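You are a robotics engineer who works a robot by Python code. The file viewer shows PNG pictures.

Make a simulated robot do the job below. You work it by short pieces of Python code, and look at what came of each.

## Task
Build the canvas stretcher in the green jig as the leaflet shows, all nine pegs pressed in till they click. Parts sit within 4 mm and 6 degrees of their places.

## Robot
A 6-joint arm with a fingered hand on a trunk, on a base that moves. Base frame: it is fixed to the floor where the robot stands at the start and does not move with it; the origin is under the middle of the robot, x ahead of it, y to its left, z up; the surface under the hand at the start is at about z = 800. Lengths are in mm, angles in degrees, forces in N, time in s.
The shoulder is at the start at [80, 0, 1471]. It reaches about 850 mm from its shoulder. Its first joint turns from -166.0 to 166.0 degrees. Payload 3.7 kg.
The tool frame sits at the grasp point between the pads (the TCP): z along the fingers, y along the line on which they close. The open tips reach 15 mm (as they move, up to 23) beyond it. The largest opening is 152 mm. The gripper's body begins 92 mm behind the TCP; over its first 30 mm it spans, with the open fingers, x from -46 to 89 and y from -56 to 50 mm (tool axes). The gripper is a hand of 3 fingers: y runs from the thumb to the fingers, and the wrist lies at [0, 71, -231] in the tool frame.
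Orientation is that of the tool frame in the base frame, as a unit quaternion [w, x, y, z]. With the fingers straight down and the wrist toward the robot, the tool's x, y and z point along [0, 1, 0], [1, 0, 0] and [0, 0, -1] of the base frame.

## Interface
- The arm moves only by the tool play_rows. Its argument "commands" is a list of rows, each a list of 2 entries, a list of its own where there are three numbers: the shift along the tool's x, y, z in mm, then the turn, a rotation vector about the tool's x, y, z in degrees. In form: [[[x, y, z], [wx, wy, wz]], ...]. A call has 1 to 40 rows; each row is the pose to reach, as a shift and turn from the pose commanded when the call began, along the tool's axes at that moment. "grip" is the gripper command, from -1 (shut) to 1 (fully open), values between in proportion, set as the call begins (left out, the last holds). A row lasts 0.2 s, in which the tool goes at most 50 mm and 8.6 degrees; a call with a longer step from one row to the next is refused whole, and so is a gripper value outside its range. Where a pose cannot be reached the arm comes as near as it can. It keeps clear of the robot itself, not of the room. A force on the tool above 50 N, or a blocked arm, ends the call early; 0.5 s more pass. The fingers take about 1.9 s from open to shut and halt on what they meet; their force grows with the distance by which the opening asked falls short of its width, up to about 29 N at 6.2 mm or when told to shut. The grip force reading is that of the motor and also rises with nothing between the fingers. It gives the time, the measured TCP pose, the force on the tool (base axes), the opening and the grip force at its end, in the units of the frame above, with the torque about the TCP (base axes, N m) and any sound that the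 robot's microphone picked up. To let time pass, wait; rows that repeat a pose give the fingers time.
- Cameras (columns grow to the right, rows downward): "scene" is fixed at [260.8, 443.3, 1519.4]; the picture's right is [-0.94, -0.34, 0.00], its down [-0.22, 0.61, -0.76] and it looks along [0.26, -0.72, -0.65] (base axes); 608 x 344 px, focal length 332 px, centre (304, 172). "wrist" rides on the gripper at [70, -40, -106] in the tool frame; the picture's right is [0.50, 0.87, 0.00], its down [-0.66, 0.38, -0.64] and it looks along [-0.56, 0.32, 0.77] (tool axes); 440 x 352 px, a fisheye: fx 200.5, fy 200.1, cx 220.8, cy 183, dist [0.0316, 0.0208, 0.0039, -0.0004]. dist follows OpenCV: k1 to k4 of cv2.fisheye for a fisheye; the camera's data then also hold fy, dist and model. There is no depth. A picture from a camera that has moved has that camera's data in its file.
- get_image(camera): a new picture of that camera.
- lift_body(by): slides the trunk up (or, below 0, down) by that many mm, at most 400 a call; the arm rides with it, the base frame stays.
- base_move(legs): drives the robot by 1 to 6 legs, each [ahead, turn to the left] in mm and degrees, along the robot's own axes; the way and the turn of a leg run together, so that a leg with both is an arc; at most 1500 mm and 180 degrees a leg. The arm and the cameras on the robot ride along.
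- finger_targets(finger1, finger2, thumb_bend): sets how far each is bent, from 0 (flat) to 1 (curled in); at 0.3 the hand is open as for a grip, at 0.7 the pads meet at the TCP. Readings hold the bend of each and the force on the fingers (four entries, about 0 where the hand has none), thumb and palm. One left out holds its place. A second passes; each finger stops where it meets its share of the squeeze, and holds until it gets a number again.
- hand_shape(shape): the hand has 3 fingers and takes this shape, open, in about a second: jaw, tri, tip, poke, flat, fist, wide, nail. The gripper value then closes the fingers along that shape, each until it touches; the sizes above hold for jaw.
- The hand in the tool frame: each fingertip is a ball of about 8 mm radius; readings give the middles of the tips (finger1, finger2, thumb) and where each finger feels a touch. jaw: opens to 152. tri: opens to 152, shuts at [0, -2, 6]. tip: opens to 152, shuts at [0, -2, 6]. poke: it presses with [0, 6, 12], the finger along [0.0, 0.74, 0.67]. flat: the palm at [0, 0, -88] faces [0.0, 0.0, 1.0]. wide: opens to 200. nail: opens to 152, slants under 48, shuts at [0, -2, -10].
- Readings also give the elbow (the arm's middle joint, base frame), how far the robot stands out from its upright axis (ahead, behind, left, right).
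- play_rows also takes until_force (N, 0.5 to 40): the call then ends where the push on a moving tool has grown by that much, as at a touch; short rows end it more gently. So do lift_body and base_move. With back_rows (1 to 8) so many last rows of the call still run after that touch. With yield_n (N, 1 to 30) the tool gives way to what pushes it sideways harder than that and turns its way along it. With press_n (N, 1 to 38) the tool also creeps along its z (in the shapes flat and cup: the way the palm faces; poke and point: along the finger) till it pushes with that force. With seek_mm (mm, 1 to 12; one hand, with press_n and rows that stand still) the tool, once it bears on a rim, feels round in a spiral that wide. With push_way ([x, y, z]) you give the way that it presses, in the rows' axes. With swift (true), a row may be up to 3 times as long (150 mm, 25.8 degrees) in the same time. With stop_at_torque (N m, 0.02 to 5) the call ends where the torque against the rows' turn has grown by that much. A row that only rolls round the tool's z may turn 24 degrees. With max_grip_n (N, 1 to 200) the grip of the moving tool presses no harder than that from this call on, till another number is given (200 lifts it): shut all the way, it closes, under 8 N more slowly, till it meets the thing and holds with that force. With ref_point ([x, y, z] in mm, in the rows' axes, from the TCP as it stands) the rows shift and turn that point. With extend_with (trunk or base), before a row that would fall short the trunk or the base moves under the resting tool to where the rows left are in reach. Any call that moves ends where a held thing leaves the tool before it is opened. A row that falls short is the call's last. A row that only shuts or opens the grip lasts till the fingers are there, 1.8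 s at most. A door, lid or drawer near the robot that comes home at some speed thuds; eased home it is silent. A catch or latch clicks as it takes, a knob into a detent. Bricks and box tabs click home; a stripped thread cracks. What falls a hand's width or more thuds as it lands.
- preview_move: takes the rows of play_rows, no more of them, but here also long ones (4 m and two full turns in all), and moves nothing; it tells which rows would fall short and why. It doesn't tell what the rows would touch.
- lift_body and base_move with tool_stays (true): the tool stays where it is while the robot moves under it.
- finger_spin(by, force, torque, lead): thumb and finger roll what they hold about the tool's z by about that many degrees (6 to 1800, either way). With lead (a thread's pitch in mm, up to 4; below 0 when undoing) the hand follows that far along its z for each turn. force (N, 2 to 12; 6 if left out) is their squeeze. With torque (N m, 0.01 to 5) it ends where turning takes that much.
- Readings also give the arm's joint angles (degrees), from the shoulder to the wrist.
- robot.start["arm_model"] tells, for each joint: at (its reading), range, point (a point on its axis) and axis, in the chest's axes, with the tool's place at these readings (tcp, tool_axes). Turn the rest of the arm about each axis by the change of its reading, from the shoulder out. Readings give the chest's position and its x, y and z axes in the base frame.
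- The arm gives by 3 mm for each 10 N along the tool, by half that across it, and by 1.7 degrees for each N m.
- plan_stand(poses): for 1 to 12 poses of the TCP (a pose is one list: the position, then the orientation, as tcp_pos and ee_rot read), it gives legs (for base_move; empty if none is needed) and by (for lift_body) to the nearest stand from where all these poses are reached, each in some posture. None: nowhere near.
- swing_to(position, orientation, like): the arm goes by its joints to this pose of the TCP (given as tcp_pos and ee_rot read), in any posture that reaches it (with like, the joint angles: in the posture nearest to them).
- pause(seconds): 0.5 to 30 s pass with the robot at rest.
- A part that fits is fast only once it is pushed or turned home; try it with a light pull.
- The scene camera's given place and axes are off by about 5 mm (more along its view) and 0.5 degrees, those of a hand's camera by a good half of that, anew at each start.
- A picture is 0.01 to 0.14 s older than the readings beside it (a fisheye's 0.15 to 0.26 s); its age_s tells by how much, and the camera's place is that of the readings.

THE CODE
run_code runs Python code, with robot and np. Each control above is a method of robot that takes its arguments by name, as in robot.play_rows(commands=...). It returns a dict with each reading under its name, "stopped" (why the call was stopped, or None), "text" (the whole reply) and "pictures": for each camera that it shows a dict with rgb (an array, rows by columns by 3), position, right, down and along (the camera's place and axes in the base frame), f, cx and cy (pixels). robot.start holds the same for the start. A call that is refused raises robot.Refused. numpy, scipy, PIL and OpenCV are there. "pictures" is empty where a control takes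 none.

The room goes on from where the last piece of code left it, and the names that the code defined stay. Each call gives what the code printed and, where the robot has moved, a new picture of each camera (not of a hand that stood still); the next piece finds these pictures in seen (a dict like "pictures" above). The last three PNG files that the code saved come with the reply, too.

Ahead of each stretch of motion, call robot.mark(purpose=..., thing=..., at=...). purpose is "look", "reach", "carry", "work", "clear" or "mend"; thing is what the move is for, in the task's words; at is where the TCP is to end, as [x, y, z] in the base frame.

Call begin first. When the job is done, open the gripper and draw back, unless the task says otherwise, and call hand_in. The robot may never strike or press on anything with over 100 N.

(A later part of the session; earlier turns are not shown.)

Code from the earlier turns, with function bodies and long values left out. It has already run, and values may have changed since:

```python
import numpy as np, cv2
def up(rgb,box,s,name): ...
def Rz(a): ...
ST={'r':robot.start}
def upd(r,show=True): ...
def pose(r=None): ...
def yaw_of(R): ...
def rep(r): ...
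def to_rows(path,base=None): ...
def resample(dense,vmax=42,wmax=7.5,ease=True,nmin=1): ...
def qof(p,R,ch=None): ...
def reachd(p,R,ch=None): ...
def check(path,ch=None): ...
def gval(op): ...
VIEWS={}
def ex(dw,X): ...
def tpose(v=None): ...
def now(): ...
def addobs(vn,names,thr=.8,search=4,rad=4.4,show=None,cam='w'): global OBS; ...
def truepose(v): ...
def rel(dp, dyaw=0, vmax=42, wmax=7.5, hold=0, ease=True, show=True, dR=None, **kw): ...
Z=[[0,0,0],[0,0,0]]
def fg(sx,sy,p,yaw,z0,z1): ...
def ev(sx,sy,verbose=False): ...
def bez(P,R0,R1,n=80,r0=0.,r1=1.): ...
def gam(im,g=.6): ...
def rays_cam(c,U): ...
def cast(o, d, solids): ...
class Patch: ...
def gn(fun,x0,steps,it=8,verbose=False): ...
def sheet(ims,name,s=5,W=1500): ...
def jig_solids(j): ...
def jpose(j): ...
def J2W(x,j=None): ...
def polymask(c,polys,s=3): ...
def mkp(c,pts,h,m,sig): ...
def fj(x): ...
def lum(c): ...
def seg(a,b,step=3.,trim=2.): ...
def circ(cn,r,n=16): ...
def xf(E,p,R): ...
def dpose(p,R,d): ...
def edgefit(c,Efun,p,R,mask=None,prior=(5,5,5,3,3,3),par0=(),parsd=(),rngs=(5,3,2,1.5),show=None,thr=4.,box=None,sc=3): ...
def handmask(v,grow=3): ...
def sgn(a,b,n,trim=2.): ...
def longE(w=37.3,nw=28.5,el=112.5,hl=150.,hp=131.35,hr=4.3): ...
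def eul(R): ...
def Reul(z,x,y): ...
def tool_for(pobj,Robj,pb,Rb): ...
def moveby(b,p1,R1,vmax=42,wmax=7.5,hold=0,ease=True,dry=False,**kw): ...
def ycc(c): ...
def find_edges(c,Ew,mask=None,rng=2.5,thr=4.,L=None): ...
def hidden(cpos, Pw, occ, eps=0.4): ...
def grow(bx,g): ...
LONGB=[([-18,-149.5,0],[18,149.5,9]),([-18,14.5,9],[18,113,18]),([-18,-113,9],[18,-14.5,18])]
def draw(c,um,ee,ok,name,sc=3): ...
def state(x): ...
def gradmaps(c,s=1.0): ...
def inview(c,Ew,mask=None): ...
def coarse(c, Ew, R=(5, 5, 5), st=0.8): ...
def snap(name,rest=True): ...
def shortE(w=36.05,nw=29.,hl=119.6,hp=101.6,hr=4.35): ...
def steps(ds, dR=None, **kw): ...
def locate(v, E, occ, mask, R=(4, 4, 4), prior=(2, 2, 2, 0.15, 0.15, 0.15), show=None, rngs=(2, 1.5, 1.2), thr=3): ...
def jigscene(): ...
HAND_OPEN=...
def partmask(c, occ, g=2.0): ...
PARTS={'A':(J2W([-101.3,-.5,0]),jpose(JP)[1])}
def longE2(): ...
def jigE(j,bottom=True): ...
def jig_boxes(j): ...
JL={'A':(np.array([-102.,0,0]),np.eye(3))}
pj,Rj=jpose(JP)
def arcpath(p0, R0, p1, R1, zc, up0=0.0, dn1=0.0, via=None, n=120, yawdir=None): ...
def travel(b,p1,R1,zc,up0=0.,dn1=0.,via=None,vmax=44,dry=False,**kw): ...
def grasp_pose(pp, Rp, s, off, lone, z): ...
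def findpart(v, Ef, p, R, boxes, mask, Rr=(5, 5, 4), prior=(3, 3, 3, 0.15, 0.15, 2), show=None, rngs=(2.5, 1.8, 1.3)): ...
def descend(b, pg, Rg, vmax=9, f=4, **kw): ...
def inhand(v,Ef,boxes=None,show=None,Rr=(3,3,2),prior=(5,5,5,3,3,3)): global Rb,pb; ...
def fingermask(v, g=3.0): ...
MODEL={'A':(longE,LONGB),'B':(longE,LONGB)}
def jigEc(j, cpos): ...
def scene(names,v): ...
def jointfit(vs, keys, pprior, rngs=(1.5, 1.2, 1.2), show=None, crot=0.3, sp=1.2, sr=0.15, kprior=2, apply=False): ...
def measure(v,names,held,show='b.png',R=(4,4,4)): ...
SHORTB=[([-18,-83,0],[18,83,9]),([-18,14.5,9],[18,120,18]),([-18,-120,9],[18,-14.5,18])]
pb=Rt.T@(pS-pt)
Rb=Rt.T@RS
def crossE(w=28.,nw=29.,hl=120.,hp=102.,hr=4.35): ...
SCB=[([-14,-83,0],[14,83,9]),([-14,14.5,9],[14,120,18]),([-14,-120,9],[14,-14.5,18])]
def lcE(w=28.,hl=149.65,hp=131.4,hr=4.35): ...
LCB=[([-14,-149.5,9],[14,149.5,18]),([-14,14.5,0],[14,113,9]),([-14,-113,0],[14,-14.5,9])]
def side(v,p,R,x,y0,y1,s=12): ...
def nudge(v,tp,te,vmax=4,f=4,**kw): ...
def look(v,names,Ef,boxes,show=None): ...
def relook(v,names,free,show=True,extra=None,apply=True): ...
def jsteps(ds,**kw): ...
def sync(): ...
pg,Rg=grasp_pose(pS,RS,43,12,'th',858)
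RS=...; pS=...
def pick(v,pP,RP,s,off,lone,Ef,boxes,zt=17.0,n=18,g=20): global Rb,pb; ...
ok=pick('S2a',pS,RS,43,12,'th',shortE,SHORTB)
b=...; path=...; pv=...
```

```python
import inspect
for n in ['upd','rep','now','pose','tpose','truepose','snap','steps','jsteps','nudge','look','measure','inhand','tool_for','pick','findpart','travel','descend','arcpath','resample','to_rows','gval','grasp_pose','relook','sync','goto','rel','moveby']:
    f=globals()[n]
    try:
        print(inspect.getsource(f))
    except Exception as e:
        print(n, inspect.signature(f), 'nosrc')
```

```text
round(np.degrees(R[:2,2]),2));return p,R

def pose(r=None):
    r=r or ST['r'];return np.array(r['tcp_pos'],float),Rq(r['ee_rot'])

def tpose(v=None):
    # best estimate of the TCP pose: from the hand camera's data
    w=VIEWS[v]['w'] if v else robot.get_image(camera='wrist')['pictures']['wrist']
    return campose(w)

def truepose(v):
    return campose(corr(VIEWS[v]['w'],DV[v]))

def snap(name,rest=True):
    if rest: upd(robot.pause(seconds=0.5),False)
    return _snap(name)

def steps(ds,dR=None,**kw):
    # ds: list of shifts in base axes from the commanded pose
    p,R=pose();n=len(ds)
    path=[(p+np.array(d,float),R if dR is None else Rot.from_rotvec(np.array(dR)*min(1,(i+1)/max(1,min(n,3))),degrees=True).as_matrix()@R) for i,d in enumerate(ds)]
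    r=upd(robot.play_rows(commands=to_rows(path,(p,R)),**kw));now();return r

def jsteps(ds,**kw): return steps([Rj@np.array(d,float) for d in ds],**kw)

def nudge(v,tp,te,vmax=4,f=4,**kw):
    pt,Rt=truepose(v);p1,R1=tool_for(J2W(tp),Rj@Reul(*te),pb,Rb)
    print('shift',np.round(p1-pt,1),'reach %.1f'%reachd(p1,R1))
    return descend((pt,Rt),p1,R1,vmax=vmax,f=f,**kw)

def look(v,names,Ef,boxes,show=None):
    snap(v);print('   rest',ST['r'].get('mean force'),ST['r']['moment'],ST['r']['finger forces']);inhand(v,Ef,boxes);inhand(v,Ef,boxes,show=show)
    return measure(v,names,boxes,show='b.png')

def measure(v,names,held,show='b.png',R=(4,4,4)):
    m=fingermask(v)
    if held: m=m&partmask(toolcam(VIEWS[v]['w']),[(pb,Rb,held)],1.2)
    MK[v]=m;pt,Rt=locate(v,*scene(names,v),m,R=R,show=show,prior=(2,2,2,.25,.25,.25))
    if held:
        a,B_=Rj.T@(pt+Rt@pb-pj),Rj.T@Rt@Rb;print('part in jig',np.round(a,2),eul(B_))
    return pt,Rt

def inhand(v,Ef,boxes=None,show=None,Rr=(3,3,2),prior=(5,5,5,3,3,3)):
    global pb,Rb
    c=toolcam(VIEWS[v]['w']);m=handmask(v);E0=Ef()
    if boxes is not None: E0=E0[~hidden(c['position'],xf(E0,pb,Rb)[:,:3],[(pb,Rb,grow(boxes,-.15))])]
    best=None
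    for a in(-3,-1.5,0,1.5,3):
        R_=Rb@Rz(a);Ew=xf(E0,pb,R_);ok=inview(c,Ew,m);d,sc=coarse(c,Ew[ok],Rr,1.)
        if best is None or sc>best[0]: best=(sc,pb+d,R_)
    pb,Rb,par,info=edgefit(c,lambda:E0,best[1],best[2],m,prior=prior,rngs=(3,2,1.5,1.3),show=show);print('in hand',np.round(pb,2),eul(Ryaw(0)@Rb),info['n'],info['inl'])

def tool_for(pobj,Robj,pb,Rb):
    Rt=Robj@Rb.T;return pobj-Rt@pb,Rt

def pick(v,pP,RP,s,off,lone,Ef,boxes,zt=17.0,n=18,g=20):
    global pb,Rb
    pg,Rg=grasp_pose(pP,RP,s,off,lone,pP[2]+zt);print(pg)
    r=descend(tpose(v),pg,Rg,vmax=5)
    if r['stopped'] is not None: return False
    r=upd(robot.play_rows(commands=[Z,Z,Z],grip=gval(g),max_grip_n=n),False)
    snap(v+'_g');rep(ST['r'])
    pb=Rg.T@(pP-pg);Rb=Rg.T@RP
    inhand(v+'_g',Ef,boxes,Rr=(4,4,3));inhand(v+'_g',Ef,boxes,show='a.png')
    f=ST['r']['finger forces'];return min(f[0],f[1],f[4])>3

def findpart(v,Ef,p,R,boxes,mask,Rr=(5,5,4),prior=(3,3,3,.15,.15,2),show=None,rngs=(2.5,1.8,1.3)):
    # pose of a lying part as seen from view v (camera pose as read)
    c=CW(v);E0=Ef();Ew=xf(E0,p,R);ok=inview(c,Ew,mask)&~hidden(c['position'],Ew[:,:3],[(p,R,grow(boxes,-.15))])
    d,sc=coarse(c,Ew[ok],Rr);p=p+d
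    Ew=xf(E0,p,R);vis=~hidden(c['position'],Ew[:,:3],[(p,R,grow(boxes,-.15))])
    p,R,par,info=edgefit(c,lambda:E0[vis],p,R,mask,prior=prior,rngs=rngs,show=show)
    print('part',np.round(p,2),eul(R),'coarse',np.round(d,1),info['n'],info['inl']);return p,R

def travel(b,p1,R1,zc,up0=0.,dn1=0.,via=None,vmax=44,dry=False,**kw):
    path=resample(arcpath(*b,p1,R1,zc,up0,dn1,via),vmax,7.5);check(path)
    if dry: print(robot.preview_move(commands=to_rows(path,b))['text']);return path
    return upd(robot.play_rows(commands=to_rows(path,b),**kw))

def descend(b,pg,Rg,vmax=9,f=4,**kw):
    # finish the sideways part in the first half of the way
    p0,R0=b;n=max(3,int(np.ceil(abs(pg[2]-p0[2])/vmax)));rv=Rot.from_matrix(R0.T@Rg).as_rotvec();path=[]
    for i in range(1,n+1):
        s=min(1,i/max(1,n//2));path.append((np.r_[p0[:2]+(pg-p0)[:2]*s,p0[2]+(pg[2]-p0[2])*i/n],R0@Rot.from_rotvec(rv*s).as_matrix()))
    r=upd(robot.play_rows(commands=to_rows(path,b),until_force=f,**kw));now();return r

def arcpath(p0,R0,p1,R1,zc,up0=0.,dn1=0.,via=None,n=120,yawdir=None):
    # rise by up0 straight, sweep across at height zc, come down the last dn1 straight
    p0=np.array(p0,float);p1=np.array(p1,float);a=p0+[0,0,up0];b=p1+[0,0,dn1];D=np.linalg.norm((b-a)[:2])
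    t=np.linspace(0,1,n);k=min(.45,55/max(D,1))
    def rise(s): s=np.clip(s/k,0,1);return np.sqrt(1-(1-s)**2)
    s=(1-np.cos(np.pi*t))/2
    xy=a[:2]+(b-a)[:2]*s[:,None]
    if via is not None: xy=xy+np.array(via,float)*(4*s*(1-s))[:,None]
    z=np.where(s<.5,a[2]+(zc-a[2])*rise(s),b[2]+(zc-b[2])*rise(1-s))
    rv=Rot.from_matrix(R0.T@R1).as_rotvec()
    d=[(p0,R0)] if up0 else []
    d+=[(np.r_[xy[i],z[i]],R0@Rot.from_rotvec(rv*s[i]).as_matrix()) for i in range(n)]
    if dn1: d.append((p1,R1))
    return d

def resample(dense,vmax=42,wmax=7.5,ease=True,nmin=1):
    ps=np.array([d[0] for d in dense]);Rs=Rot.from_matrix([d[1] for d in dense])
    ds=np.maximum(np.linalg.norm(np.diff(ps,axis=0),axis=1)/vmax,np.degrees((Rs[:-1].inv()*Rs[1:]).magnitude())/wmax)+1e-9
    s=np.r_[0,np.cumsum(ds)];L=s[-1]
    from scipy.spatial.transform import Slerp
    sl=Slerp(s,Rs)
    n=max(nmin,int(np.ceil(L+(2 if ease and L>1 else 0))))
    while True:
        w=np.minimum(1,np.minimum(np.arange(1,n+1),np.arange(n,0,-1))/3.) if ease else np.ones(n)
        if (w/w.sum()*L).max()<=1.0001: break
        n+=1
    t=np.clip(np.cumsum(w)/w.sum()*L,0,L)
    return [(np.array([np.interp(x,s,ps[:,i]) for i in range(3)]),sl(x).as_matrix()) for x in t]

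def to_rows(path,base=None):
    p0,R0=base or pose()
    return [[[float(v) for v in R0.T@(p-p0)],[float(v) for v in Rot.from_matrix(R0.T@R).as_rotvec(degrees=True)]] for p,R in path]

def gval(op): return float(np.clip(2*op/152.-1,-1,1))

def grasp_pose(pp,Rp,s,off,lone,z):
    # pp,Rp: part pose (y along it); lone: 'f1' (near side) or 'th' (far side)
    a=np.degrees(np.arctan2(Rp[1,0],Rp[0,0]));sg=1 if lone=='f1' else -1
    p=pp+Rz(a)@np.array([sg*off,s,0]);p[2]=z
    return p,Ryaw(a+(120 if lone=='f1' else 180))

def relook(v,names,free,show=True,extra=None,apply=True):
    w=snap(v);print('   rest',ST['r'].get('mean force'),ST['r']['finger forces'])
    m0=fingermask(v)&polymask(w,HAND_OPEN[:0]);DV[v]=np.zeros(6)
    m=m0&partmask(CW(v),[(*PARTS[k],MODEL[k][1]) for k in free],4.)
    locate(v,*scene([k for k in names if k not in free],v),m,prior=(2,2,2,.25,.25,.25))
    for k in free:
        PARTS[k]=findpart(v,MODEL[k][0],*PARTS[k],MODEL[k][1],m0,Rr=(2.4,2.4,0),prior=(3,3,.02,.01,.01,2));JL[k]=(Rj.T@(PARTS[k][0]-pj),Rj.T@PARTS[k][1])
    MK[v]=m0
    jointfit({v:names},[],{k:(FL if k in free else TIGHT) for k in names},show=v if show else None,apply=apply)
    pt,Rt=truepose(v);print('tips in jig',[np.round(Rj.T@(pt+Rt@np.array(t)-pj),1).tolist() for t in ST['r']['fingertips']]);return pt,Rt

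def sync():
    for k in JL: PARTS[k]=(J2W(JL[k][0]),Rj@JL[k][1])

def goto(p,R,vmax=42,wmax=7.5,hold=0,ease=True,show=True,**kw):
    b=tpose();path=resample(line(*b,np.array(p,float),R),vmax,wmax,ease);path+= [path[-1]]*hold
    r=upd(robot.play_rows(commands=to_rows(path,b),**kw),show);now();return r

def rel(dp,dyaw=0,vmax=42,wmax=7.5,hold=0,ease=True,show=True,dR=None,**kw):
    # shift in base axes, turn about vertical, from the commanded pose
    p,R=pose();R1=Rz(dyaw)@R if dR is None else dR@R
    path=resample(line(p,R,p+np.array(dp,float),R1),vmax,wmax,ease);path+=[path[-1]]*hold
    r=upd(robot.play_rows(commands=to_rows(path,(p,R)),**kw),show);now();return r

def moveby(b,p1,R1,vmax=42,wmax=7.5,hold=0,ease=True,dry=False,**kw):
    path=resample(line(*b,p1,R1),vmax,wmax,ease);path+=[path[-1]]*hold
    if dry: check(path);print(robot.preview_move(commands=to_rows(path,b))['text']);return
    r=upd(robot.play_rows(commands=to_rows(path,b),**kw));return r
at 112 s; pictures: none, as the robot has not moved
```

```python
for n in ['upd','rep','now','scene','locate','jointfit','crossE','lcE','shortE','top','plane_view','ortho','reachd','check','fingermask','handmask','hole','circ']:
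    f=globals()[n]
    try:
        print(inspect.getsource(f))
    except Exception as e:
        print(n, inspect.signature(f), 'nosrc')
print(SCB,LCB,SHORTB,LONGB)
print({k:(np.round(v[0],2),eul(v[1])) for k,v in JL.items()})
from PIL import Image
Image.fromarray(up(VIEWS['S2d']['w']['rgb'],2) if True else 0).save('a.png')
```

```text
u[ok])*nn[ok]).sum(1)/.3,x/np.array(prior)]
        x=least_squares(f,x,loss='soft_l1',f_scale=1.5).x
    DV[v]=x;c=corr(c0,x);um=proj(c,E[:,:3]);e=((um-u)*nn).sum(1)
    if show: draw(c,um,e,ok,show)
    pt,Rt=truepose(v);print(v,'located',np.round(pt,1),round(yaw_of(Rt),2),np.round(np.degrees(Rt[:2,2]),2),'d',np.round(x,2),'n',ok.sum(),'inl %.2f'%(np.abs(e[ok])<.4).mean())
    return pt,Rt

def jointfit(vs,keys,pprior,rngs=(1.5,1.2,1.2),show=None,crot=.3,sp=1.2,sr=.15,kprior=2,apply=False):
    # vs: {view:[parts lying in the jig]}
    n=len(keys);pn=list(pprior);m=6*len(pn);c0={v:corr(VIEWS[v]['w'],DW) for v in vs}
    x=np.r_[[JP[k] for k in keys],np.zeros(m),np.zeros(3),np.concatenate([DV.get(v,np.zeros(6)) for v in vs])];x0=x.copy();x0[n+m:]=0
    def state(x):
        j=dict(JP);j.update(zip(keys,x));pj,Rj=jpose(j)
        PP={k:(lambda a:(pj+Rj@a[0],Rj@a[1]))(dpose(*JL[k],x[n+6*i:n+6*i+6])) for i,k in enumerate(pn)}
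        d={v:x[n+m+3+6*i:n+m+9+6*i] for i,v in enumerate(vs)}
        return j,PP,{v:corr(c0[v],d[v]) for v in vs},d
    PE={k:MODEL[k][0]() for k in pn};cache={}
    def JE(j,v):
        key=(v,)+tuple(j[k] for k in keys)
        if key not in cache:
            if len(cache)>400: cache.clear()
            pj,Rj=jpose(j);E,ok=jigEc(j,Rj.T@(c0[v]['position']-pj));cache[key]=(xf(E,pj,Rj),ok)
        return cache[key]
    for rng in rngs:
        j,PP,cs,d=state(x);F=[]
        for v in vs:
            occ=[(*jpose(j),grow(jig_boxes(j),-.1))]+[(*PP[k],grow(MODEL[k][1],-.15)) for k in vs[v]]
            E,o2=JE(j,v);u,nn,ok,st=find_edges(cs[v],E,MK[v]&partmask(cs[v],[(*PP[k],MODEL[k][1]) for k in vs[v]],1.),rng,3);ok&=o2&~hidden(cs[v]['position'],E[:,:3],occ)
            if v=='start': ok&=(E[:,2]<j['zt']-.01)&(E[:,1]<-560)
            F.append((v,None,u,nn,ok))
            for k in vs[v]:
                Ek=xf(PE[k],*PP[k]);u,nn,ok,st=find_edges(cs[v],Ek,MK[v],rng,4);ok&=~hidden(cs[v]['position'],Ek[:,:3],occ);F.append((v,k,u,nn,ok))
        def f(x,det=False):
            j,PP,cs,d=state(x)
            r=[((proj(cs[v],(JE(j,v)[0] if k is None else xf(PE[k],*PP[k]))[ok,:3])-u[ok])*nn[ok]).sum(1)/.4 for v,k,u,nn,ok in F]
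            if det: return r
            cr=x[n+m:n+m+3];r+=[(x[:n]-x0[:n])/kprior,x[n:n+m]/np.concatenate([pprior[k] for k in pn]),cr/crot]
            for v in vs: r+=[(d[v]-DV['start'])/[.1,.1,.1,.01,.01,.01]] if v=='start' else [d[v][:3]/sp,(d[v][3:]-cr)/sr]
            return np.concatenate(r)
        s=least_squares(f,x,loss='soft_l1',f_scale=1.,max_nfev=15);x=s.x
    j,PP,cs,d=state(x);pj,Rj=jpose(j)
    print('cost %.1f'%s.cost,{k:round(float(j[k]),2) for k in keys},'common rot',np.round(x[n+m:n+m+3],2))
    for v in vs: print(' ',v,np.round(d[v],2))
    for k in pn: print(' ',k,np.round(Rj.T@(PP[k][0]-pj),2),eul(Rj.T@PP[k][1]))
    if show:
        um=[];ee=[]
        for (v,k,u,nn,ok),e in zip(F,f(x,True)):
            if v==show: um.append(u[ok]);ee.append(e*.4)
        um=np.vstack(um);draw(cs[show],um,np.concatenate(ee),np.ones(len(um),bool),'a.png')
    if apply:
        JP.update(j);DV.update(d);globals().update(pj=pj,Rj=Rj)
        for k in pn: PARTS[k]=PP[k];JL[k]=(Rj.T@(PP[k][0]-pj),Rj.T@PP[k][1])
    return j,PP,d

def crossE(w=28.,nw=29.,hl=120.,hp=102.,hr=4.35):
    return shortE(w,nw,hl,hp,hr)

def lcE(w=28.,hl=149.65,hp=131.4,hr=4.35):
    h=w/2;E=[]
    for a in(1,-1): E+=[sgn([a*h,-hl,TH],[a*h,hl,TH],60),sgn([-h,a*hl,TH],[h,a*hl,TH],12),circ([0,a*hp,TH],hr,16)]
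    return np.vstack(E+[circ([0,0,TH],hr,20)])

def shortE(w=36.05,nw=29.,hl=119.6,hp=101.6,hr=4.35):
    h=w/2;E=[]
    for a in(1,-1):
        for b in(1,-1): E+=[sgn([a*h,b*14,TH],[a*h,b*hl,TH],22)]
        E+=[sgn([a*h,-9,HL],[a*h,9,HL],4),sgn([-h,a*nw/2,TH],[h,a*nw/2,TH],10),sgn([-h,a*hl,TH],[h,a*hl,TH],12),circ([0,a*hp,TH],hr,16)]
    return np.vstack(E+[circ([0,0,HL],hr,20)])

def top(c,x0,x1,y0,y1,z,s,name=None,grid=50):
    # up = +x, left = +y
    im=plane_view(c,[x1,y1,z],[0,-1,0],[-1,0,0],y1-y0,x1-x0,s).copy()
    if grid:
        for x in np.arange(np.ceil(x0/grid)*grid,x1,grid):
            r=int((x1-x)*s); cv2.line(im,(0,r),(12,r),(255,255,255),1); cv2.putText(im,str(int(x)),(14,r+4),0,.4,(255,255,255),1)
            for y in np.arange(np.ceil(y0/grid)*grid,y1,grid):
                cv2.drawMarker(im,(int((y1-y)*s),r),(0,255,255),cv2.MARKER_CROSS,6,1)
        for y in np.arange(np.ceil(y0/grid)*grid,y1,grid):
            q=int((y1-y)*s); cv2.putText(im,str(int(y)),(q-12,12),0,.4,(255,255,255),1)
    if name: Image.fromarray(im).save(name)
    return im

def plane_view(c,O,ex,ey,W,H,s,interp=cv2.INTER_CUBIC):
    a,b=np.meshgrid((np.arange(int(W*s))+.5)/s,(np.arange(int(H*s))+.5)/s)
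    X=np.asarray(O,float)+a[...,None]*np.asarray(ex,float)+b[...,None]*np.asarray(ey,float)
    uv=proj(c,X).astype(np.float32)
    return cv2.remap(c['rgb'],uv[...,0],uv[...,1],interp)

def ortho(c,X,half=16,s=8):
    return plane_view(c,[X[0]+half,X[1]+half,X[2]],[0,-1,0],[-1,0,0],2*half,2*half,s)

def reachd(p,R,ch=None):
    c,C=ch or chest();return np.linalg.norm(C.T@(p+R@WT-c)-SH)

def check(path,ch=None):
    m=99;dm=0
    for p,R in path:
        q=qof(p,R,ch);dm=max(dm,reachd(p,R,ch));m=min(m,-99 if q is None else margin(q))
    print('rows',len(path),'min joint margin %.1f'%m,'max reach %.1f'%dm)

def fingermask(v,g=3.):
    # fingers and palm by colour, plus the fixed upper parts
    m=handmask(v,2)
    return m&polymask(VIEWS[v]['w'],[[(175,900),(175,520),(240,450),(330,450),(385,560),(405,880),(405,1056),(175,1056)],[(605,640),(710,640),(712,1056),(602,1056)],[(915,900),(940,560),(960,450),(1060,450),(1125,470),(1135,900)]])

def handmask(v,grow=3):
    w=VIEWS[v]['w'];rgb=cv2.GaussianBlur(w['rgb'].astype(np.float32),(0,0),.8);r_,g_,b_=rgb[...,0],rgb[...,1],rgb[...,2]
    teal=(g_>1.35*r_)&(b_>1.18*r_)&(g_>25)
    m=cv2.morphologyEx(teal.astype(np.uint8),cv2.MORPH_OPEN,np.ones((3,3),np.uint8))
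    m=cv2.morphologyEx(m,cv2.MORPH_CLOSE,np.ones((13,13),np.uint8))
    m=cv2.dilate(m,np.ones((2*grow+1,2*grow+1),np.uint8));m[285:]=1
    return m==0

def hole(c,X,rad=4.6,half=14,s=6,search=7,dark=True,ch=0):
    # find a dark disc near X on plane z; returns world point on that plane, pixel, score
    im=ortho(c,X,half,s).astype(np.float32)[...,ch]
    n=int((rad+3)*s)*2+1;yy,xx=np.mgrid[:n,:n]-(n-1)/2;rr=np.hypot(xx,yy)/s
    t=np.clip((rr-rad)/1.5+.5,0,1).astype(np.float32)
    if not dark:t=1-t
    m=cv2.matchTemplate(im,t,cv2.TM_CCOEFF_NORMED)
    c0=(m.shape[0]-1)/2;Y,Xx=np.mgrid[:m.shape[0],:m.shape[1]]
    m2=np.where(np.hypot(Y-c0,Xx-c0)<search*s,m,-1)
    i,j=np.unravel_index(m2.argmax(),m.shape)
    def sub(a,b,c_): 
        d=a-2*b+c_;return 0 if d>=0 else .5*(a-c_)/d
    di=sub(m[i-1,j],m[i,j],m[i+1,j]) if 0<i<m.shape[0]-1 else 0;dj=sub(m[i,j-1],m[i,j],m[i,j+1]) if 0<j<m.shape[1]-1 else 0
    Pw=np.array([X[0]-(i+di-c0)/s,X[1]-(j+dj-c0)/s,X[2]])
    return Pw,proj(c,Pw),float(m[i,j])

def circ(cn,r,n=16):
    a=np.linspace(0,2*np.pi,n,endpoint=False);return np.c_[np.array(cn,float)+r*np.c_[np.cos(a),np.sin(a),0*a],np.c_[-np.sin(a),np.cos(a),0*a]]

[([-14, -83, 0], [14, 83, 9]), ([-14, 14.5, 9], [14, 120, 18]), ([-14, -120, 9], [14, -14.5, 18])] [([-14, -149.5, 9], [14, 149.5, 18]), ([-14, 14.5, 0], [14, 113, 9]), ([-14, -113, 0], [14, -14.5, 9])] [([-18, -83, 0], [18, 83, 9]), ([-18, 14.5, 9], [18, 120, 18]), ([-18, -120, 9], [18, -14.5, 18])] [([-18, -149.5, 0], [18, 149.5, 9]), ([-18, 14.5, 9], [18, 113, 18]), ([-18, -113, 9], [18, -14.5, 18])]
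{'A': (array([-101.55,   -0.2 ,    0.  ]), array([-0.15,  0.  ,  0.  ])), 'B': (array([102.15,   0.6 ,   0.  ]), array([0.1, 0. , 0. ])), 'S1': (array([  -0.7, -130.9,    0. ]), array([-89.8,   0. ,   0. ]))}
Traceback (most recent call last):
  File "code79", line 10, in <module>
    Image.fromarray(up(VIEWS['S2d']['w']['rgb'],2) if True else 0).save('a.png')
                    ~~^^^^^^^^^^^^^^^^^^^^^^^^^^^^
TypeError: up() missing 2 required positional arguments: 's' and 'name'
at 112 s; pictures: none, as the robot has not moved
```

```python
robot.mark(purpose='carry',thing='second short bar',at=[float(x) for x in pose()[0]+Rj@np.array([-2.7,-1,-10])])
r=jsteps([(-1.4,0,-.6),(-2.7,0,-1.4),(-2.8,0,-3),(-2.8,0,-5),(-2.8,0,-7)],until_force=4)
look('S2e',['A','B','S1'],shortE,SHORTB,show='a.png')
```

```text
t=113.5 stop=None p=[ 560.1 -514.1  841.1] yaw=88.14 zax=[ 1.8  -1.98] F=[0.0, -0.3, -0.4] M=[0.03, 0.0, 0.01] open=44.9 gf=18.2 ff=[13.1, 12.4, 0.1, 0.0, 25.7, 0.1] tips=[[19.1, 11.4, 3.9], [-19.4, 11.3, 3.7], [-0.2, -34.7, 6.3]] q=[-12.2, 17.8, 0.0, 86.3, -41.7, -95.5, -102.3] ch=[84.1, -357.4, 1352.7]
   >> touch: [[19.4, 6.6, 6.1], [-18.6, 5.1, 7.3], [0.3, -29.8, 5.9]]
   >> joints allow a turn about the tool's z of: [30.0, -60.0]
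   cam-derived [ 562.2 -512.8  841.4] 88.21 [ 1.8  -1.91]
   rest [-0.42, 0.38, -0.35] [0.01, 0.0, -0.01] [13.1, 12.5, 0.0, 0.0, 25.7, 0.0]
in hand [ 44.49 -11.88  17.26] [179.47  -0.06   1.39] 122 0.97
in hand [ 44.49 -11.88  17.26] [179.47  -0.06   1.39] 122 0.97
S2e located [ 560.9 -514.2  842.5] 87.93 [ 1.8 -2. ] d [-0.06 -0.73 -1.93  0.03 -0.24  0.17] n 155 inl 0.92
part in jig [ -0.38 133.03   2.62] [-90.06   1.83  -0.53]
at 114 s; pictures: scene, wrist, a.png, b.png
```

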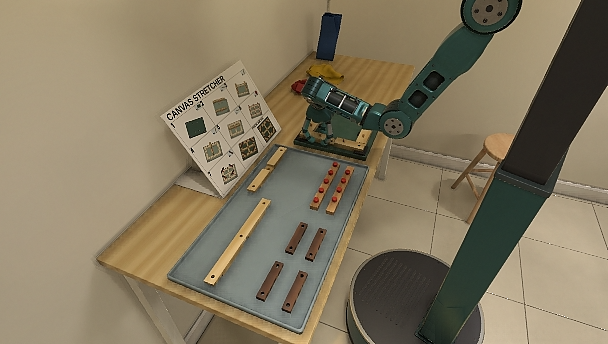

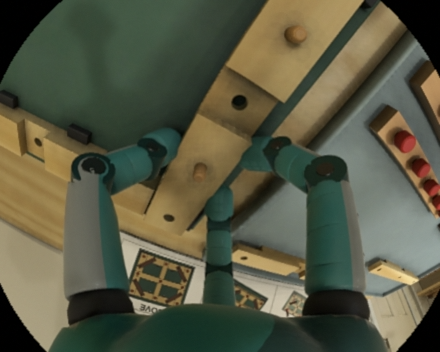

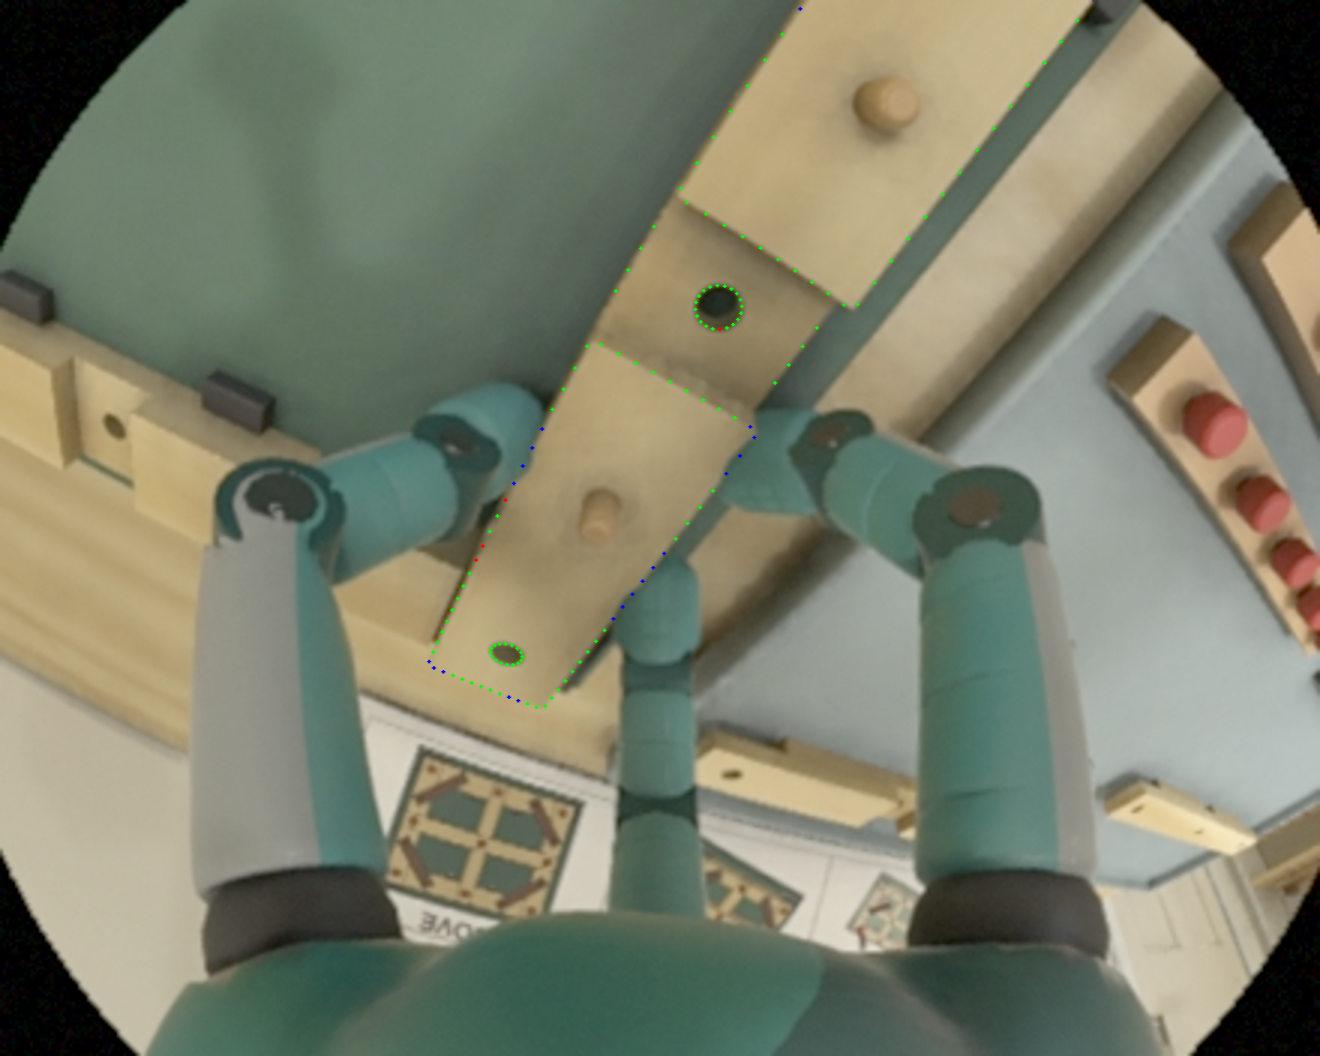

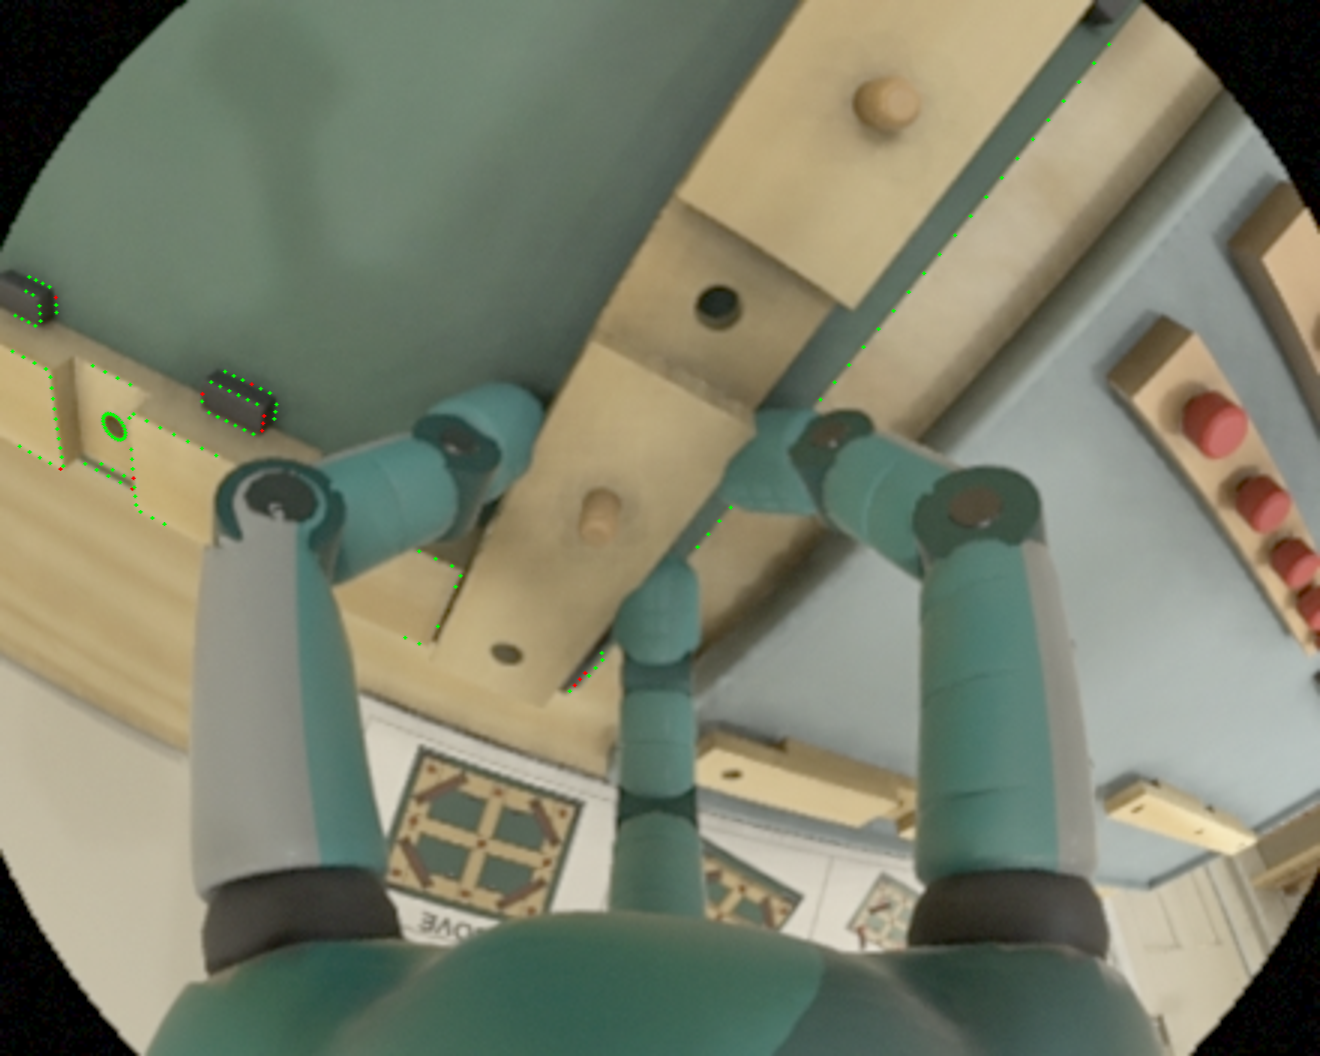

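```python
r=nudge('S2e',[-0.2,131.7,-1.0],[-89.8,0,0],vmax=1.2)
look('S2f',['A','B','S1'],shortE,SHORTB,show='a.png')
```

```text
shift [ 0.6 -1.3 -4.9] reach 498.5
t=115.5 stop=None p=[ 559.6 -515.7  836.1] yaw=88.62 zax=[ 0.1  -1.26] F=[0.5, -0.5, 0.7] M=[-0.03, -0.02, -0.02] open=45.3 gf=18.6 ff=[13.2, 12.4, 0.0, 0.1, 25.7, 0.0] tips=[[19.1, 11.4, 3.9], [-19.4, 11.3, 3.7], [-0.2, -34.7, 6.3]] q=[-11.7, 18.9, 0.0, 83.9, -41.1, -95.5, -103.1] ch=[83.9, -357.4, 1352.7]
   >> touch: [[19.4, 5.8, 6.1], [-19.4, 4.6, 6.0], [-0.6, -29.9, 6.4]]
   >> joints allow a turn about the tool's z of: [40.0, -60.0]
   cam-derived [ 561.6 -514.6  836.9] 88.48 [ 0.21 -1.26]
   rest [-0.17, -0.01, -0.43] [-0.05, 0.0, 0.01] [13.0, 12.5, 0.0, 0.0, 25.8, 0.0]
in hand [ 44.54 -11.93  17.17] [179.59  -0.15   0.96] 121 0.92
in hand [ 44.54 -11.94  17.16] [179.59  -0.15   0.95] 121 0.92
S2f located [ 561.5 -515.1  838.3] 88.2 [ 0.24 -1.31] d [ 0.22  0.5  -1.42  0.01 -0.23  0.19] n 148 inl 0.87
part in jig [ -0.26 132.11  -0.46] [-89.74   0.14  -0.35]
at 116 s; pictures: scene, wrist, a.png, b.png
```

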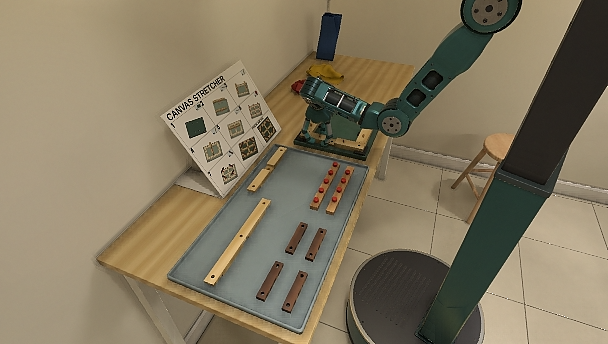

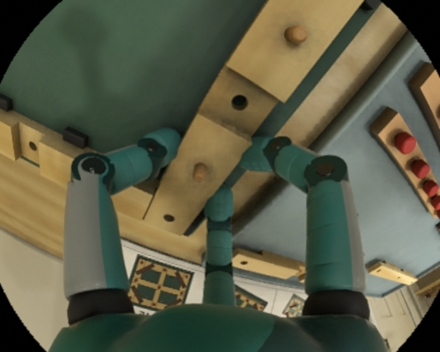

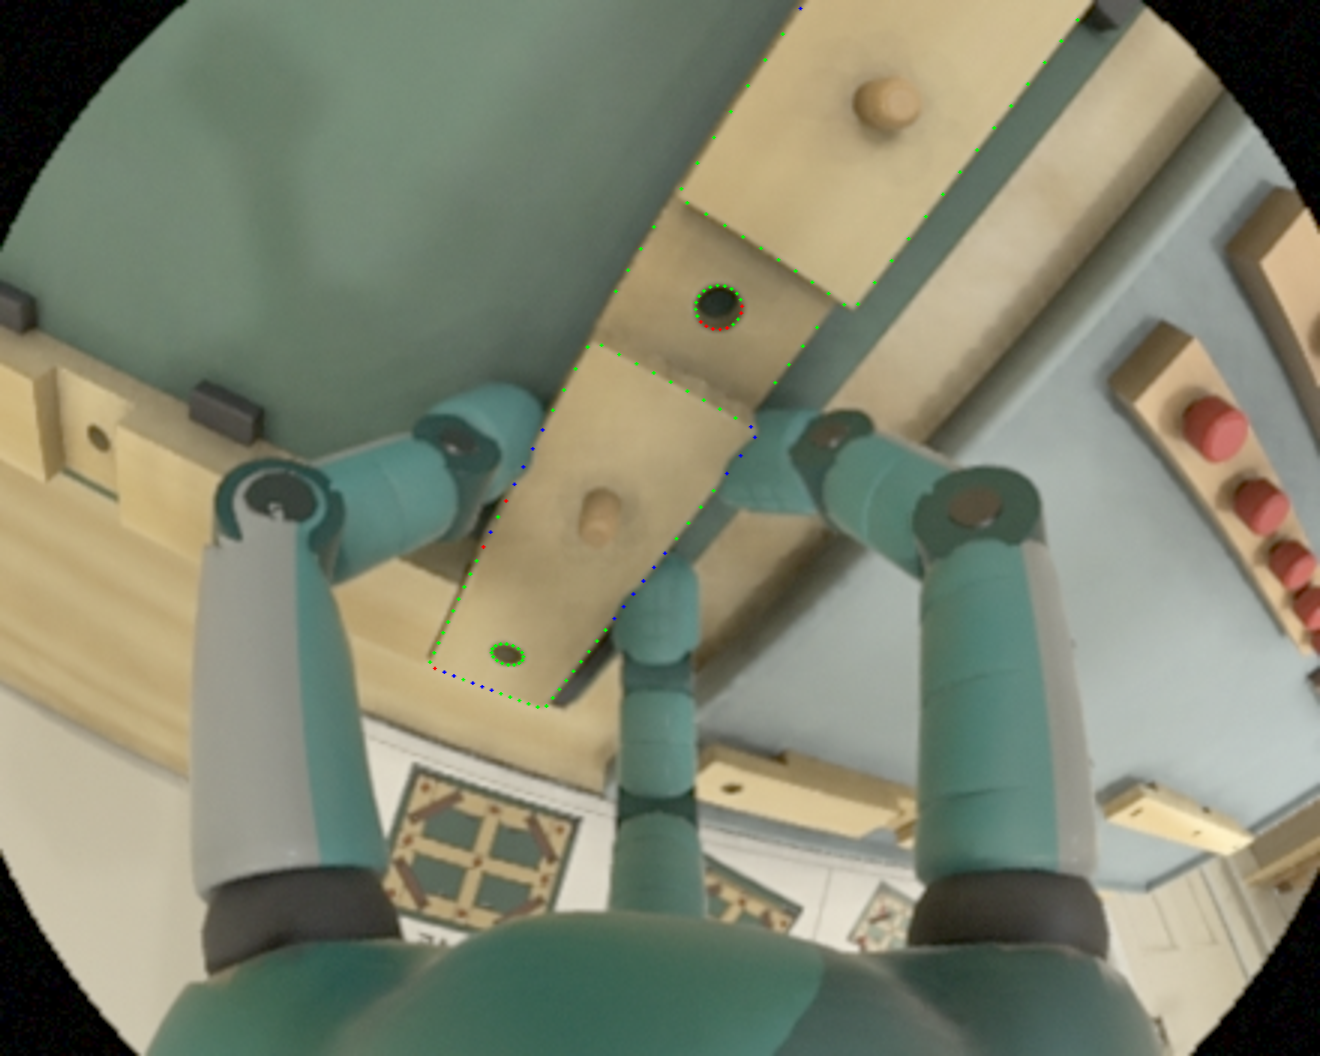

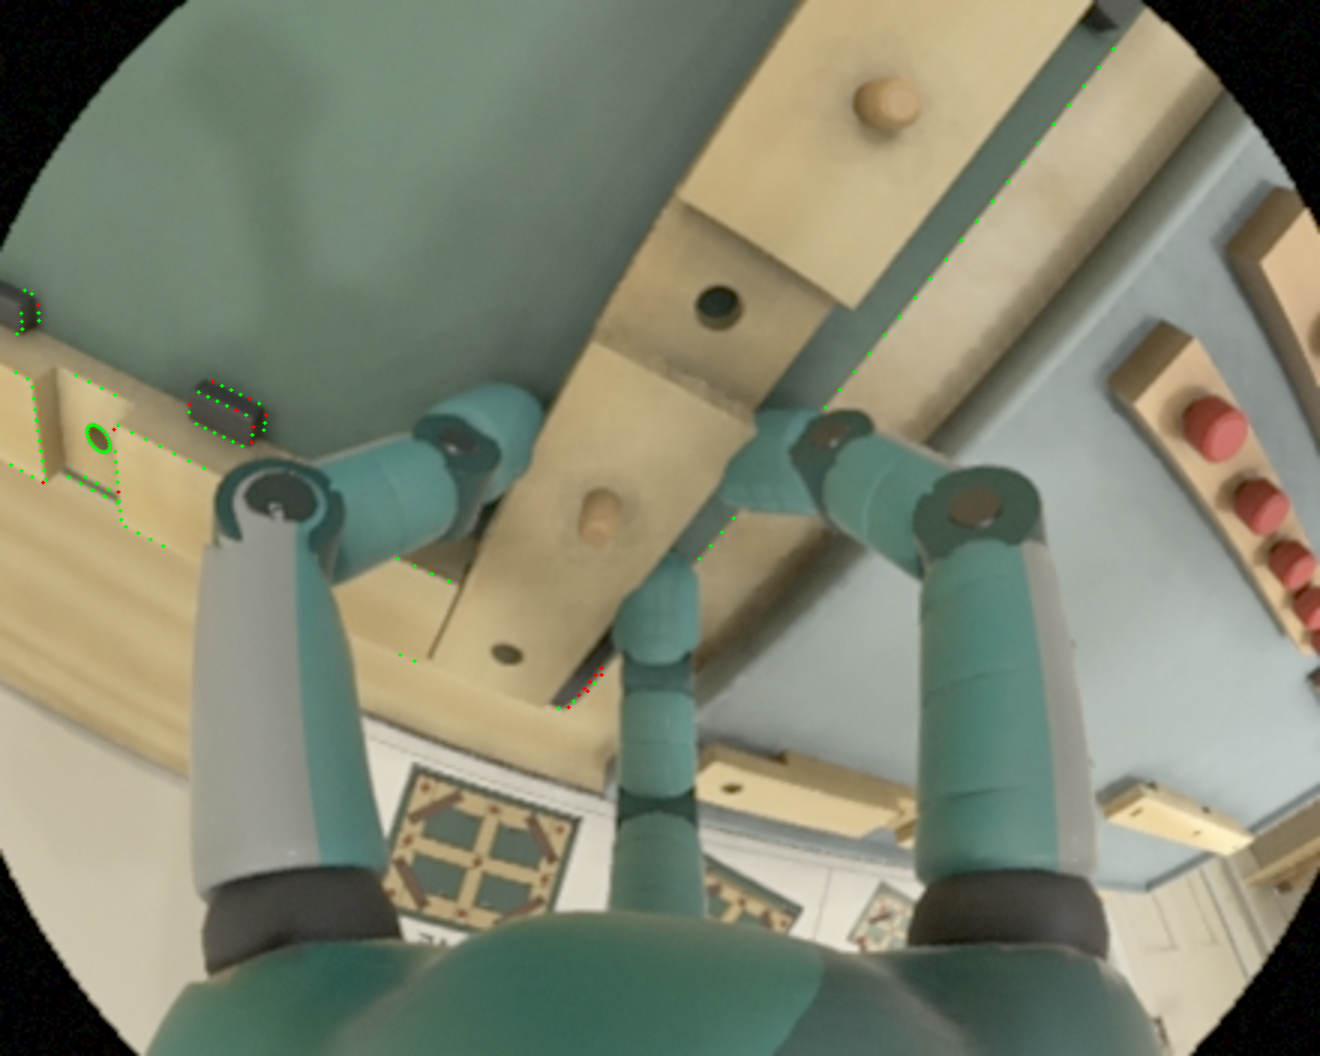

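```python
pt,Rt=truepose('S2f');JL['S2']=(np.array([-0.26,132.1,0.]),Reul(-89.74,0,0));sync()
robot.mark(purpose='clear',thing='second short bar',at=[float(x) for x in pose()[0]])
r=upd(robot.play_rows(commands=[Z,Z],grip=gval(58)))
relook('S2g',['A','B','S1','S2'],['S2'])
print(MODEL.keys())
pP=np.array([675.2,-317.5,806.4]);RP=Rz(-2.5)
pg,Rg=grasp_pose(pP,RP,35,9.5,'th',858);print(pg,yaw_of(Rg),reachd(pg,Rg),qof(pg,Rg))
pg2=pg.copy();pg2[2]=823.4;print(reachd(pg2,Rg),qof(pg2,Rg))
path=travel(tpose('S2g'),pg,Rg,890,up0=28,dry=True)
```

```text
t=117.6 stop=None p=[ 559.8 -515.6  835.9] yaw=88.62 zax=[ 0.1  -1.26] F=[-0.1, 0.5, 0.3] M=[-0.02, 0.01, -0.01] open=58.6 gf=0.1 ff=[0.1, 0.1, 0.0, 0.0, 0.3, 0.1] tips=[[31.7, 19.3, 5.6], [-32.5, 18.2, 6.0], [0.2, -37.9, 5.4]] q=[-11.7, 18.9, 0.0, 83.9, -41.1, -95.4, -103.1] ch=[84.0, -357.5, 1352.7]
   >> mean force: [-0.32, -0.05, 0.33]
   >> joints allow a turn about the tool's z of: [40.0, -60.0]
   rest [-0.22, -0.05, 0.08] [0.1, 0.1, 0.0, 0.0, 0.2, 0.0]
S2g located [ 561.3 -515.   838.2] 88.25 [ 0.33 -1.23] d [ 0.34  0.24 -1.51 -0.09 -0.21  0.15] n 142 inl 0.95
part [ 516.25 -525.63  821.6 ] [-91.67  -0.    -0.  ] coarse [-0.8  0.8  0. ] 130 0.86
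cost 41.8 {} common rot [0.01 0.03 0.15]
  S2g [-0.28  0.47 -2.08  0.01  0.03  0.19]
  A [-101.55   -0.2     0.  ] [-0.15  0.    0.  ]
  B [102.08   0.65  -0.  ] [0.07 0.   0.  ]
  S1 [  -0.7 -130.9    0. ] [-89.8   0.    0. ]
  S2 [ -0.81 132.31  -0.01] [-89.18  -0.    -0.  ]
tips in jig [[11.6, 163.5, 11.0], [75.8, 163.4, 10.8], [44.0, 106.8, 12.4]]
dict_keys(['A', 'B', 'S1', 'S2'])
[ 667.23572045 -282.11892806  858.        ] 177.5 521.5207765447061 [ -33.08230017   27.09197131    0.           75.67834279  -11.35831588  -64.32471437 -162.60008779]
539.8806013297848 [ -33.08230017   26.92216331    0.           68.45178855  -12.20692494  -57.08366344 -160.86932207]
rows 15 min joint margin 9.4 max reach 521.5
every row is in reach
fingertips at the last pose, as now bent (base frame): [[645.0, -314.0, 851.0], [648.0, -250.0, 850.0], [704.0, -284.0, 850.0]]
at 118 s; pictures: scene, wrist, a.png
```

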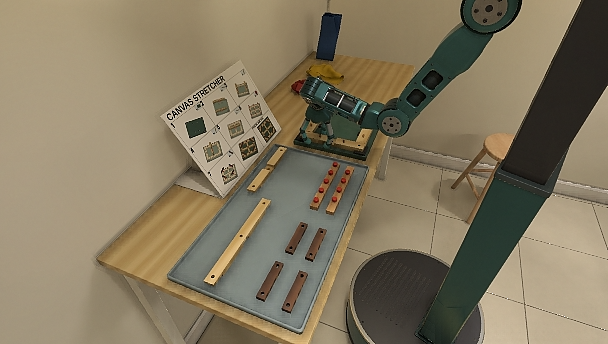

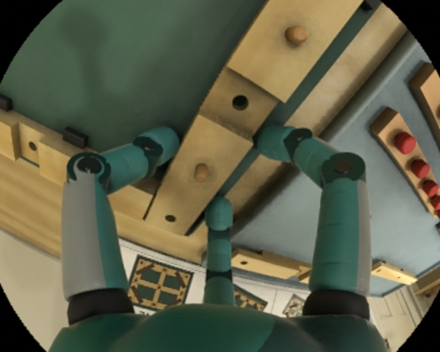

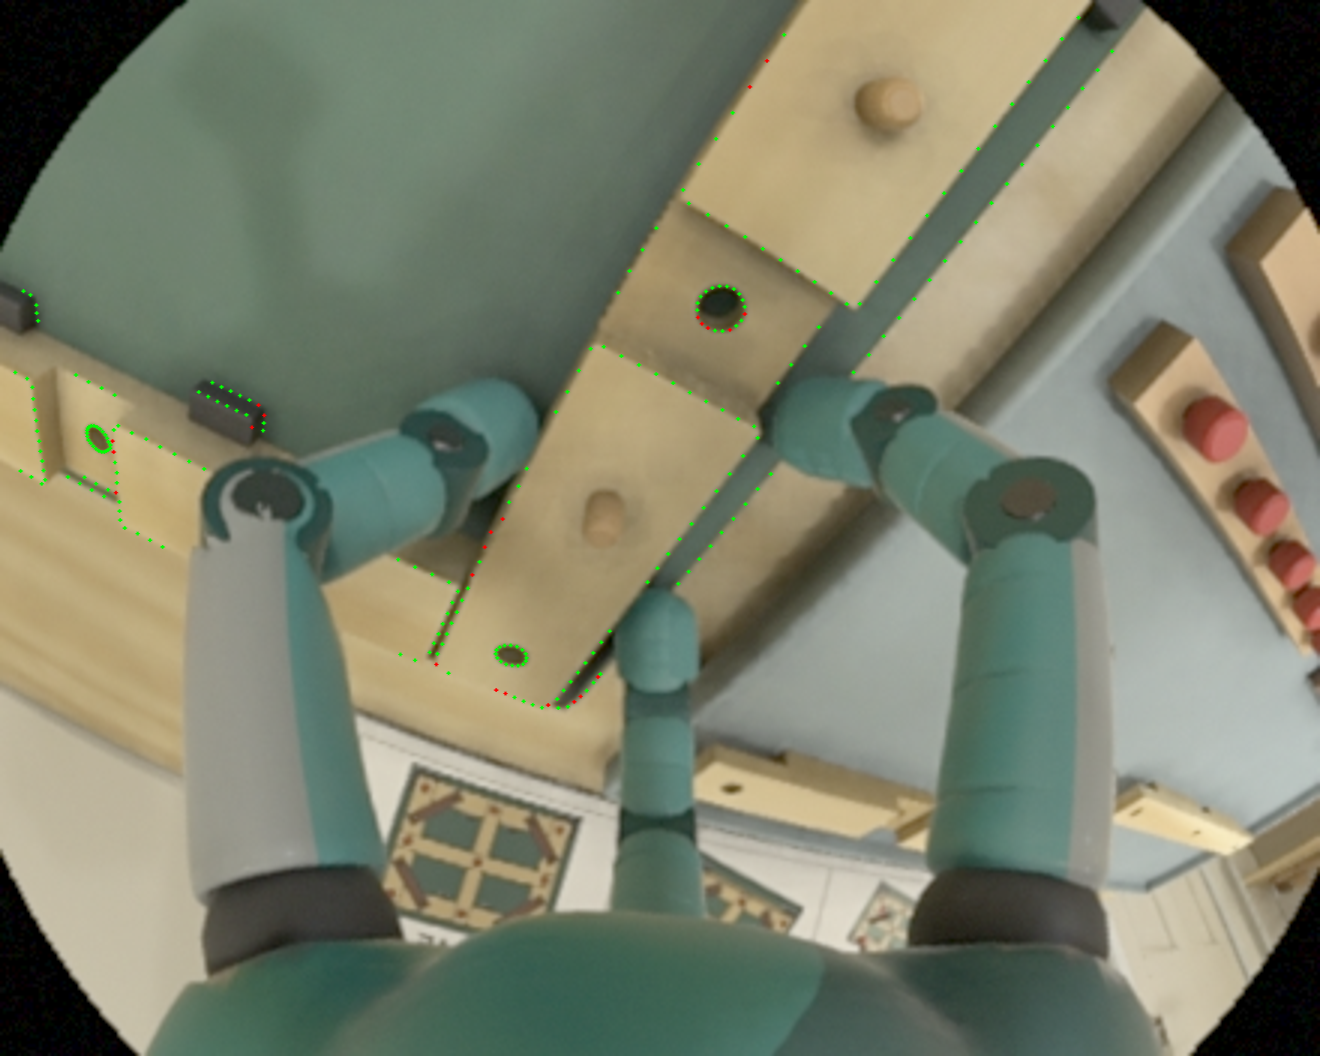

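```python
robot.mark(purpose='work',thing='second short bar',at=[float(x) for x in pose()[0]+Rj@np.array([0,-6,0])])
r=jsteps([(0,-2.5,0),(0,-4.3,0),(0,-5.3,0),(0,-6.0,0)],until_force=3)
relook('S2h',['A','B','S1','S2'],['S2'])
```

```text
t=119.1 stop=None p=[ 559.9 -521.2  836.7] yaw=88.62 zax=[ 0.22 -1.15] F=[-0.3, 0.6, 1.7] M=[0.03, -0.03, 0.03] open=58.4 gf=0.0 ff=[0.4, 1.2, 0.0, 0.1, 0.0, 0.1] tips=[[33.2, 18.8, 5.5], [-32.5, 18.2, 6.0], [0.2, -37.9, 5.4]] q=[-10.8, 18.9, 0.0, 83.9, -40.8, -94.8, -103.7] ch=[83.9, -357.2, 1352.7]
   >> touch: [[32.8, 11.2, 7.5], [-30.2, 20.9, 15.0], -]
   >> joints allow a turn about the tool's z of: [40.0, -60.0]
   cam-derived [ 561.4 -520.3  837.3] 88.48 [ 0.11 -1.1 ]
   rest [-0.23, 0.44, 1.05] [0.6, 0.1, 0.1, 0.0, 0.1, 0.1]
S2h located [ 560.5 -521.2  838. ] 88.23 [ 0.29 -1.21] d [ 0.35 -0.83 -1.36 -0.15 -0.3   0.1 ] n 140 inl 0.97
part [ 515.96 -526.86  821.59] [-92.25  -0.    -0.  ] coarse [ 0.  -0.8  0. ] 131 0.86
cost 49.1 {} common rot [-0.13 -0.06  0.13]
  S2h [-0.32 -0.76 -1.9  -0.16 -0.07  0.16]
  A [-101.55   -0.2     0.  ] [-0.15  0.    0.  ]
  B [102.1   0.6  -0. ] [0.02 0.   0.  ]
  S1 [  -0.7 -130.9    0. ] [-89.8   0.    0. ]
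  S2 [ -0.94 131.06  -0.02] [-89.76  -0.01  -0.  ]
tips in jig [[9.7, 156.7, 10.9], [75.5, 157.3, 10.6], [43.5, 100.5, 12.1]]
at 120 s; pictures: scene, wrist, a.png
```

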